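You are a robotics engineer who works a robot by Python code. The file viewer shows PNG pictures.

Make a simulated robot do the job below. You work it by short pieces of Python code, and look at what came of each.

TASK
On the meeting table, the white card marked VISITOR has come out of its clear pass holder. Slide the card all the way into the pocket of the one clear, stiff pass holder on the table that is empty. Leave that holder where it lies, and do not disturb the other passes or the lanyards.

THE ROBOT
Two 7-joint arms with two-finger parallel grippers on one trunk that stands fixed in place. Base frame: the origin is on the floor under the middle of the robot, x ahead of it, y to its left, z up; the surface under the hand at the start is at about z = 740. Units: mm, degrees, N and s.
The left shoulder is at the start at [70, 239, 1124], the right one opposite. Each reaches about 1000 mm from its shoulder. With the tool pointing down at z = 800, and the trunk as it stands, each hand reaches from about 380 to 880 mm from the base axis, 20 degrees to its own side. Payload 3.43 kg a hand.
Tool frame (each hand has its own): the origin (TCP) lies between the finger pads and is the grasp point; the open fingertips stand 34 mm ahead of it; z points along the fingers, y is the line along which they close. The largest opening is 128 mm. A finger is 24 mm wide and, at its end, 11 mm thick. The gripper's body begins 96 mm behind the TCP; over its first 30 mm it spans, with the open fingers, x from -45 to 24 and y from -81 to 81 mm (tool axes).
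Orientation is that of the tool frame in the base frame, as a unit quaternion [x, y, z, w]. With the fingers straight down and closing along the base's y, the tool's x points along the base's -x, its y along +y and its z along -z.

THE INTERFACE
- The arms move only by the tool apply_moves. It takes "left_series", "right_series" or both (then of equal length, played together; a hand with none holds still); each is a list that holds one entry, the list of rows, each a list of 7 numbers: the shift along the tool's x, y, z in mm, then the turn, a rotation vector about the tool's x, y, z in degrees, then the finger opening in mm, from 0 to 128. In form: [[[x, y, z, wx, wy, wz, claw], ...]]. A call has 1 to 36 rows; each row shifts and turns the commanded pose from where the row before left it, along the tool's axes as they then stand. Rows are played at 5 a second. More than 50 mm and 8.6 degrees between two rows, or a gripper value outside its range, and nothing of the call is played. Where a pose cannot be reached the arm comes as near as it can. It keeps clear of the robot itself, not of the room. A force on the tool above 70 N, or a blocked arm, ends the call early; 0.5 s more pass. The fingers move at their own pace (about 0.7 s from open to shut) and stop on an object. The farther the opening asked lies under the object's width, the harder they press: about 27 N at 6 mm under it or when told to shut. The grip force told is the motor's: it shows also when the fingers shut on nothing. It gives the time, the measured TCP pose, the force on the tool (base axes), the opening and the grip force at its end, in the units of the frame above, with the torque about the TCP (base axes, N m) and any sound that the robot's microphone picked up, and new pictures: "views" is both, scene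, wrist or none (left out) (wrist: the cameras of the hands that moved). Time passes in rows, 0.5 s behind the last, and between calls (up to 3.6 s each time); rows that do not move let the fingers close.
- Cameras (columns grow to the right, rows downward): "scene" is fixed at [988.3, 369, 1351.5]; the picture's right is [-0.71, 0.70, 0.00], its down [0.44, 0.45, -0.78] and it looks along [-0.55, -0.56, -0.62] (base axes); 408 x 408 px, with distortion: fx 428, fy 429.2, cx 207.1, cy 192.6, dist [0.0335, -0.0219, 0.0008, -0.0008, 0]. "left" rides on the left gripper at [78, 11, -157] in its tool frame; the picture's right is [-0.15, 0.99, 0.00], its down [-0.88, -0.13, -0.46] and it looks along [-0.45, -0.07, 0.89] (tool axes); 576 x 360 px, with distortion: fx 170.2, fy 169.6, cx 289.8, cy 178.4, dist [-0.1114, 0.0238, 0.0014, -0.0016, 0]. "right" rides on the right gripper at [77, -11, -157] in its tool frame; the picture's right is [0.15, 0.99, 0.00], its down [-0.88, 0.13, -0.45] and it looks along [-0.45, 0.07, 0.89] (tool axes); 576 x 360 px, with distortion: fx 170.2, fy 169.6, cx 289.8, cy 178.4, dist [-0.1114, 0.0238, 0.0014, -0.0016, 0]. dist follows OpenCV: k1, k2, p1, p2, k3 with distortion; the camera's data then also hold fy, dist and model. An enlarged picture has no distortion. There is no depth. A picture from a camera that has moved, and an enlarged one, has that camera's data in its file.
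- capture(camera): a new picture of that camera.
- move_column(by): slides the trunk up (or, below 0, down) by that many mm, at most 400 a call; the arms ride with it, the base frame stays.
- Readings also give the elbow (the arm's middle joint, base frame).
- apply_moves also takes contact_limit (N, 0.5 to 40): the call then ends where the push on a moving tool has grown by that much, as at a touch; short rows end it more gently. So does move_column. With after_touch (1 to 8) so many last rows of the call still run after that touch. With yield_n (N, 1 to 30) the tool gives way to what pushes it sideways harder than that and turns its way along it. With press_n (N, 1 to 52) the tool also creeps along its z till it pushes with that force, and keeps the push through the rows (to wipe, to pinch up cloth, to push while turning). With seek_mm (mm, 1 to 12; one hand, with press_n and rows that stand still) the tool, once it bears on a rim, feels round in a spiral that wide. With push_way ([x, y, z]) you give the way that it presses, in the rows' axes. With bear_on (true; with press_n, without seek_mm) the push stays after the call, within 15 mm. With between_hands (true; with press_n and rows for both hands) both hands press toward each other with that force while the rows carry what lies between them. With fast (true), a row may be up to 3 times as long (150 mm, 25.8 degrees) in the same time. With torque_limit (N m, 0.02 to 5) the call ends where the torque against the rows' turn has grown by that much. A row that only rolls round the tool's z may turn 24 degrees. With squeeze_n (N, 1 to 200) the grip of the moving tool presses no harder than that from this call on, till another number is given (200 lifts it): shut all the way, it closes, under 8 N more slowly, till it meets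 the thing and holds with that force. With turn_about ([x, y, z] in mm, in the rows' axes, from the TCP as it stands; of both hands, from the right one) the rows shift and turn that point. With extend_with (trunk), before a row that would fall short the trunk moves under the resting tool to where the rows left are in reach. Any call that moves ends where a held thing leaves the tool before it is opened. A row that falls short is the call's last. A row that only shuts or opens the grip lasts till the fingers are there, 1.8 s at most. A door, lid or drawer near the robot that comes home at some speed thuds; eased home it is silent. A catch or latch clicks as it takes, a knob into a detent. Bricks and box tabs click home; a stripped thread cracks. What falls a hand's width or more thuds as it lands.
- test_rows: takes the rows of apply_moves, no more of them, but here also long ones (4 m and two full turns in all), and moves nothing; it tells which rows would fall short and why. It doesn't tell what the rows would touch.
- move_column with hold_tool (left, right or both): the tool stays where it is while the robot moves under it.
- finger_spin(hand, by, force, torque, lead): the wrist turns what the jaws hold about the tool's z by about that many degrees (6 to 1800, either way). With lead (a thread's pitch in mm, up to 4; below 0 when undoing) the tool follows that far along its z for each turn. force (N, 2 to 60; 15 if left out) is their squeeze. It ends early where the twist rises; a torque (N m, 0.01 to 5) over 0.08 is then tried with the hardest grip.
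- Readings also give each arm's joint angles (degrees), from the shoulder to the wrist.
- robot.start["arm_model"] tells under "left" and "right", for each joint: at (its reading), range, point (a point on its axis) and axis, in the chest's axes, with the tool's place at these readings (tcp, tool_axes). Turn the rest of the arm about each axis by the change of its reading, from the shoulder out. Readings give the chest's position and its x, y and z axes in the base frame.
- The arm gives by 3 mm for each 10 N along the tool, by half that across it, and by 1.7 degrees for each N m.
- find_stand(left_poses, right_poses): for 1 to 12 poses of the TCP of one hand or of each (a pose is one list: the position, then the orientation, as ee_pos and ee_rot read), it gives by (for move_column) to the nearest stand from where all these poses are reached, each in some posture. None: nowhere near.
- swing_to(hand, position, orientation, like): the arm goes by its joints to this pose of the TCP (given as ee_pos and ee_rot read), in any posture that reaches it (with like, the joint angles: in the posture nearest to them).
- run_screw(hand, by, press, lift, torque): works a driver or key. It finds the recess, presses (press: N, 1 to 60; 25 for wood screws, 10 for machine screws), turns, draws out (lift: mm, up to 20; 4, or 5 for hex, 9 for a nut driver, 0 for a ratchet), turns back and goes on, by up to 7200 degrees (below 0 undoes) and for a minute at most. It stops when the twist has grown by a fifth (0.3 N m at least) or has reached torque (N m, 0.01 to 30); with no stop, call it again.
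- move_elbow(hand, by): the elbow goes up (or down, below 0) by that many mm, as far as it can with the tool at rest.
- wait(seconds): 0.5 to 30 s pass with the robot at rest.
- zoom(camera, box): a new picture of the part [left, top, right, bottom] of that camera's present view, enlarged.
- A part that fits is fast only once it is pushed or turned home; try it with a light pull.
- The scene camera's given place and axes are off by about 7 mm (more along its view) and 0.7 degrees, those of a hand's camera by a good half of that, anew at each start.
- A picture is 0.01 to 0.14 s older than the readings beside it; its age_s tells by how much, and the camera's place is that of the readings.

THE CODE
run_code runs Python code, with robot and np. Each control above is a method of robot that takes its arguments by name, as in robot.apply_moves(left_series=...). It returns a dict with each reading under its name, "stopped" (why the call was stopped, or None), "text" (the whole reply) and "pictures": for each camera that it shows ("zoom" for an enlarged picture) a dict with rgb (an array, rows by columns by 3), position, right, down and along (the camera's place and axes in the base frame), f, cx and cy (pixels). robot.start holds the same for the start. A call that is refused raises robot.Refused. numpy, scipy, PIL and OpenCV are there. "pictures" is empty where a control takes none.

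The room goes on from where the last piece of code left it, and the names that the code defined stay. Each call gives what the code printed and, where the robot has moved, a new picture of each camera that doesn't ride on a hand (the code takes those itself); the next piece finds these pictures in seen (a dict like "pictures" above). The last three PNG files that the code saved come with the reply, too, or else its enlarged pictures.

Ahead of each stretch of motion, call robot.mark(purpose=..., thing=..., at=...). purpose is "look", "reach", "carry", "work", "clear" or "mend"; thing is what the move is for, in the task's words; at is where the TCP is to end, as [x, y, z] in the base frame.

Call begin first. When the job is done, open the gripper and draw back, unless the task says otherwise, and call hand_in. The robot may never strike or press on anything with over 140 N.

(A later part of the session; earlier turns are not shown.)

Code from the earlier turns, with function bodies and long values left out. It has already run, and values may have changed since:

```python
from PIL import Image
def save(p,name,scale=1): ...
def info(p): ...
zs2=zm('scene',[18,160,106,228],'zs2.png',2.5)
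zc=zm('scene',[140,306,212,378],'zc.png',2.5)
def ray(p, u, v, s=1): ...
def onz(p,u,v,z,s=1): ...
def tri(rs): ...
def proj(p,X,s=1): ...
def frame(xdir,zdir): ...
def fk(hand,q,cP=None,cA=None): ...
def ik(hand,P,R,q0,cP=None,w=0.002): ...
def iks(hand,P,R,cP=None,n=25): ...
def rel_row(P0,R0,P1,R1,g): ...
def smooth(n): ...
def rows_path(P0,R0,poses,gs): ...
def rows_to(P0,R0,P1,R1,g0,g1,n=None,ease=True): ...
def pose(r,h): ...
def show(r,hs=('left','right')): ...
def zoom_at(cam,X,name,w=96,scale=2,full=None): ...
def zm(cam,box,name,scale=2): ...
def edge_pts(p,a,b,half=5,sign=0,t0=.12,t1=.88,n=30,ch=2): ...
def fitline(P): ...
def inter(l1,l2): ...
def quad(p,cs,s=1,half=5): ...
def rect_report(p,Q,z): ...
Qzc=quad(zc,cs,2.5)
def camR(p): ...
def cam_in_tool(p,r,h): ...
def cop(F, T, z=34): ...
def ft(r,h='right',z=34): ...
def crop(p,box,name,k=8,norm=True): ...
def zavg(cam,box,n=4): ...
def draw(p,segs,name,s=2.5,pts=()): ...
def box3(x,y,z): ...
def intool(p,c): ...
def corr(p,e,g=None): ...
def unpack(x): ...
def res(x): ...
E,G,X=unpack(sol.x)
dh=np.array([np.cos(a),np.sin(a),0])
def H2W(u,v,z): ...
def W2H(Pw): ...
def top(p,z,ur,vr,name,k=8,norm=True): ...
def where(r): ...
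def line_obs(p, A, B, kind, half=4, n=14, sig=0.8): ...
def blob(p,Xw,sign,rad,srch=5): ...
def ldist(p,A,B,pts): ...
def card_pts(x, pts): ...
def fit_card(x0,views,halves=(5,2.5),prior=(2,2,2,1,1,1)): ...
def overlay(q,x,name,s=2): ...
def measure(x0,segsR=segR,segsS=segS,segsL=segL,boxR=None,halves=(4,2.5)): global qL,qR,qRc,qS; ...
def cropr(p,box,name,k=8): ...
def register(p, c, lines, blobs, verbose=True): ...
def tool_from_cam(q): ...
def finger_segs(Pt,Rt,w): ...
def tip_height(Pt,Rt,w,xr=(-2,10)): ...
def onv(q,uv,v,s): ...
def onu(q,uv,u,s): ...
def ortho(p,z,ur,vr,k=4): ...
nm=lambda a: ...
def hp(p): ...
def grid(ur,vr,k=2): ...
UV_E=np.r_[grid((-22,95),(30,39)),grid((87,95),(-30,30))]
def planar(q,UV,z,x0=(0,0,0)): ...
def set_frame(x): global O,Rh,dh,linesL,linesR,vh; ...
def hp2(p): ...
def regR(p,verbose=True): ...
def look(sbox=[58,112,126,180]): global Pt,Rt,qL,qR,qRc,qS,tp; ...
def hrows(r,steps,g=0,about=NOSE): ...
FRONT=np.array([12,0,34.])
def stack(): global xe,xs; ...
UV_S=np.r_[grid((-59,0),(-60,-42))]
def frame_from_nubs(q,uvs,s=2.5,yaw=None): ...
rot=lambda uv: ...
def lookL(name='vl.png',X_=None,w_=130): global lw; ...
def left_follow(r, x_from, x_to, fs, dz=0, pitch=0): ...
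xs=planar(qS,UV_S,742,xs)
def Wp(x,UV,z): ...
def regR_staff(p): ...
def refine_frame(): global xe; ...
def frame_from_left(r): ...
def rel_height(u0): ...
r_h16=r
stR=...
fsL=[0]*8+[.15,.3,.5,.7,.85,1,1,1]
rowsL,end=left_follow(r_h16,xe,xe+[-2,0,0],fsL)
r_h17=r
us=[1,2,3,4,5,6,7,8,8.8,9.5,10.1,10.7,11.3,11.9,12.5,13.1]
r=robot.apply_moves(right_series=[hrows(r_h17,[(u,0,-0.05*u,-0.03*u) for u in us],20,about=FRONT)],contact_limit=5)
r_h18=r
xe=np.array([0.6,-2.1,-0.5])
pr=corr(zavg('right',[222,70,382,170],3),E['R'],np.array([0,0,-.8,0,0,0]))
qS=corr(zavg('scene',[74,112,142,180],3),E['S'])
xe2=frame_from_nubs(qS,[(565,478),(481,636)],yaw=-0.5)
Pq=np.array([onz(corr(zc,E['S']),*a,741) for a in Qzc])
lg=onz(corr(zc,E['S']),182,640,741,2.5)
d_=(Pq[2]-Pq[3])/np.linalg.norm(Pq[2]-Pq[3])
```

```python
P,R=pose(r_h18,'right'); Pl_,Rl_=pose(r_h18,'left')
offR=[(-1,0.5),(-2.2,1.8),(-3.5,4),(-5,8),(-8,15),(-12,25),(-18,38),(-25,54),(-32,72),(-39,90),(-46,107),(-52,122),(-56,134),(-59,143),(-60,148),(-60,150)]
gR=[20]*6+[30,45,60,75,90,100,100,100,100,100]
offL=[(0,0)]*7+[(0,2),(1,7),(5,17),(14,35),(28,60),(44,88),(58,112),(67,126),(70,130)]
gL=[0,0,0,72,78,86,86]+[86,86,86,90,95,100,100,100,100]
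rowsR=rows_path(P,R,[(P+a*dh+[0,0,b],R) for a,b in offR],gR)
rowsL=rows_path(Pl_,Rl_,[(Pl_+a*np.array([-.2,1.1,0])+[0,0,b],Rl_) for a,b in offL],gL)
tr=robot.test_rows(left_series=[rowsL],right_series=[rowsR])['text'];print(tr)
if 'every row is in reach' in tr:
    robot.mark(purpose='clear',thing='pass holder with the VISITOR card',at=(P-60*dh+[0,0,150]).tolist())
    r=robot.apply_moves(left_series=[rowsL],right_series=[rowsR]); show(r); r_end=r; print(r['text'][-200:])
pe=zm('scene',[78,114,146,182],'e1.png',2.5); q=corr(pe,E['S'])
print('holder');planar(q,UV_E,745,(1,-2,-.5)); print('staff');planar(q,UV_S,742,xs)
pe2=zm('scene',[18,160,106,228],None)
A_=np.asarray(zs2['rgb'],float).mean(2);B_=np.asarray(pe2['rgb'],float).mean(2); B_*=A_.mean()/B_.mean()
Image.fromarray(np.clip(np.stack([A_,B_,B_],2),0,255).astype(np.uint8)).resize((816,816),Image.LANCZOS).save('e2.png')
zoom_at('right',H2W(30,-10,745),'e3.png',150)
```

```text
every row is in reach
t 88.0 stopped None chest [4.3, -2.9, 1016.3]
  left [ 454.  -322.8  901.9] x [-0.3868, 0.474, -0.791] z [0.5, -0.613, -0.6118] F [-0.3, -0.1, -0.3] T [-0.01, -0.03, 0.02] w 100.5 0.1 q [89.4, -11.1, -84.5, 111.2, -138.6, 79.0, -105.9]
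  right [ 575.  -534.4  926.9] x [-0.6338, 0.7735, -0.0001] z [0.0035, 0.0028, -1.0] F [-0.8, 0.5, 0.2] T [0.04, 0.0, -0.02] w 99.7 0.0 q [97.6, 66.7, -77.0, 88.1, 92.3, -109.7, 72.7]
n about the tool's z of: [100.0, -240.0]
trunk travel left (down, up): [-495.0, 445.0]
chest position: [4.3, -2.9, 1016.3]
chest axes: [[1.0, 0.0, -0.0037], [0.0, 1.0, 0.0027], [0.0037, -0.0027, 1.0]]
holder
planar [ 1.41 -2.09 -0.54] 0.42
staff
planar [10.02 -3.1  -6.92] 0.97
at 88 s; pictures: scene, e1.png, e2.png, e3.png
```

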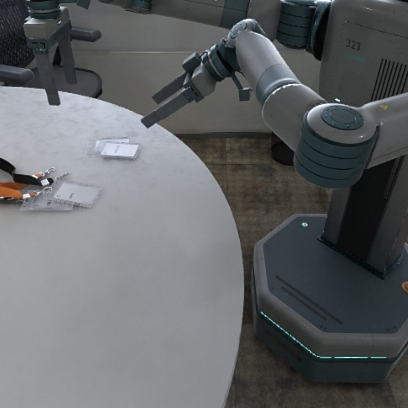

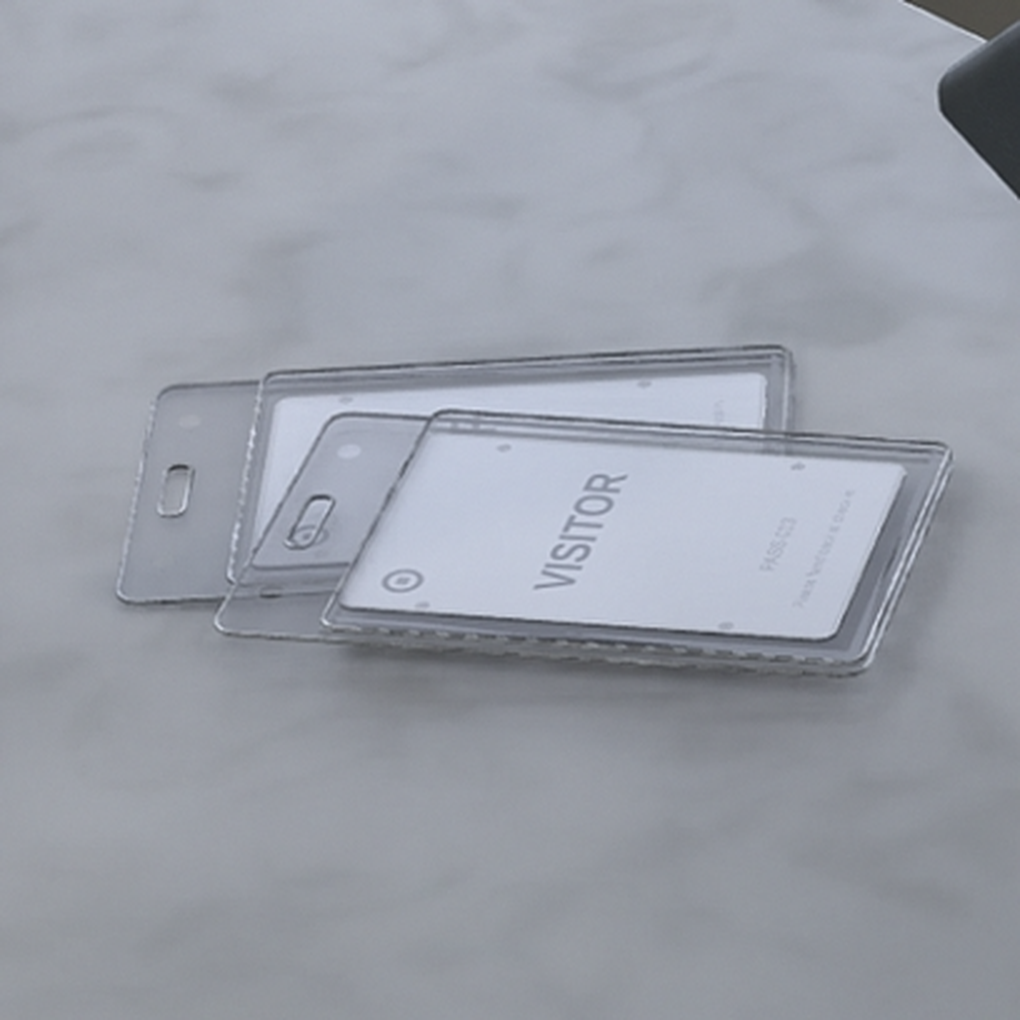

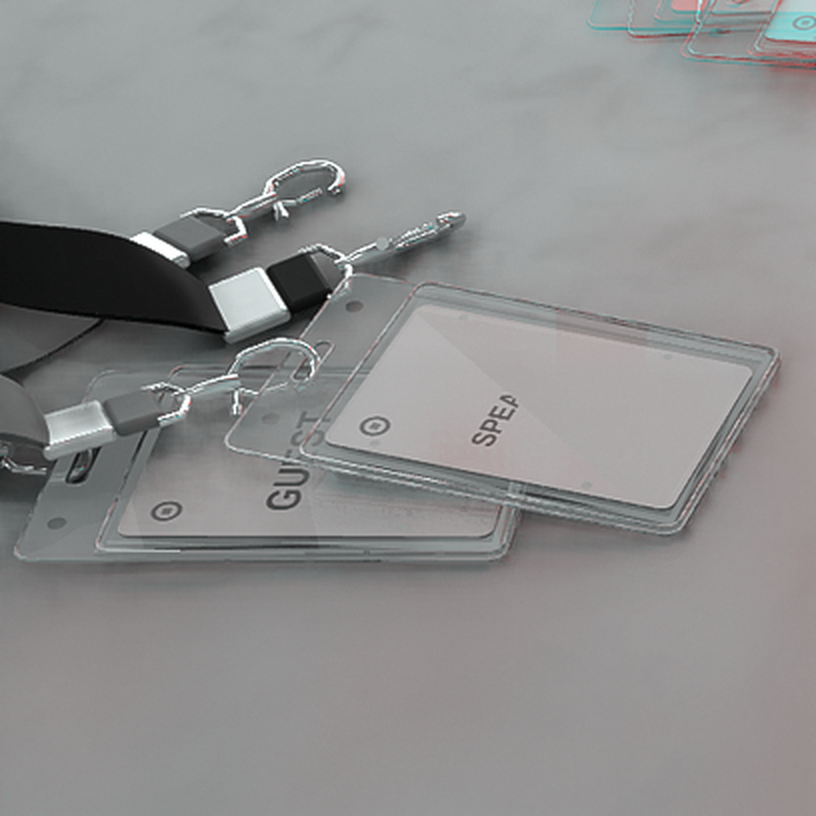

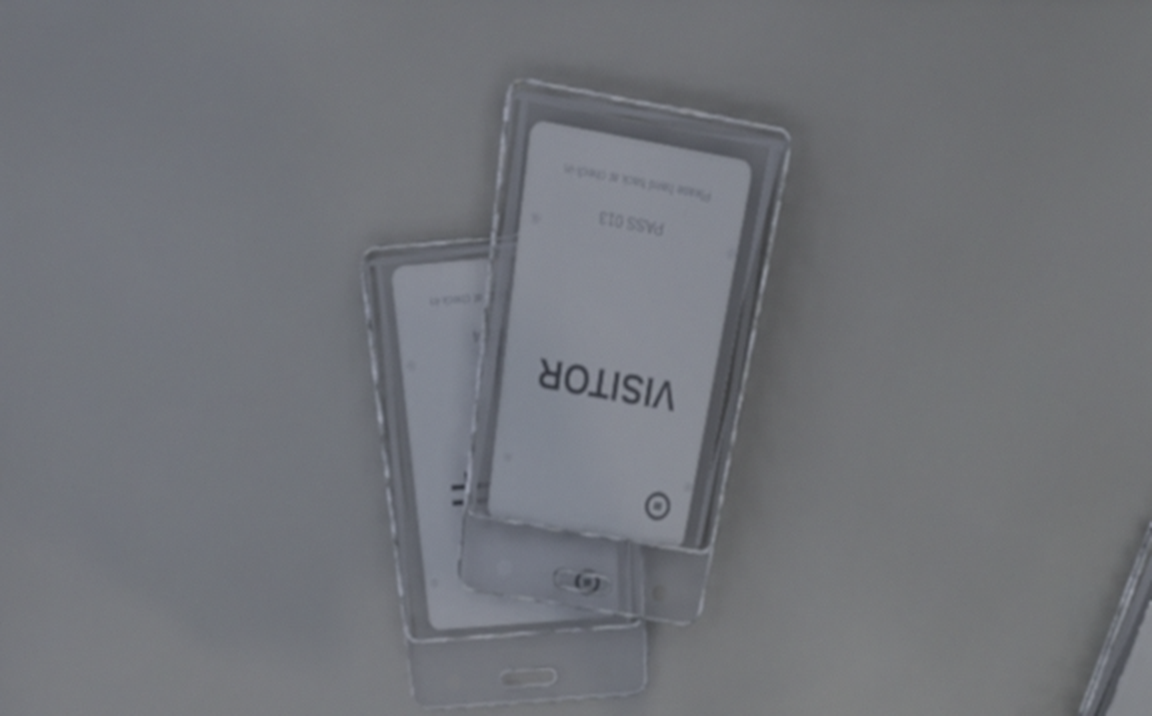

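Request:
hand_in()

```text
Handed in.
```

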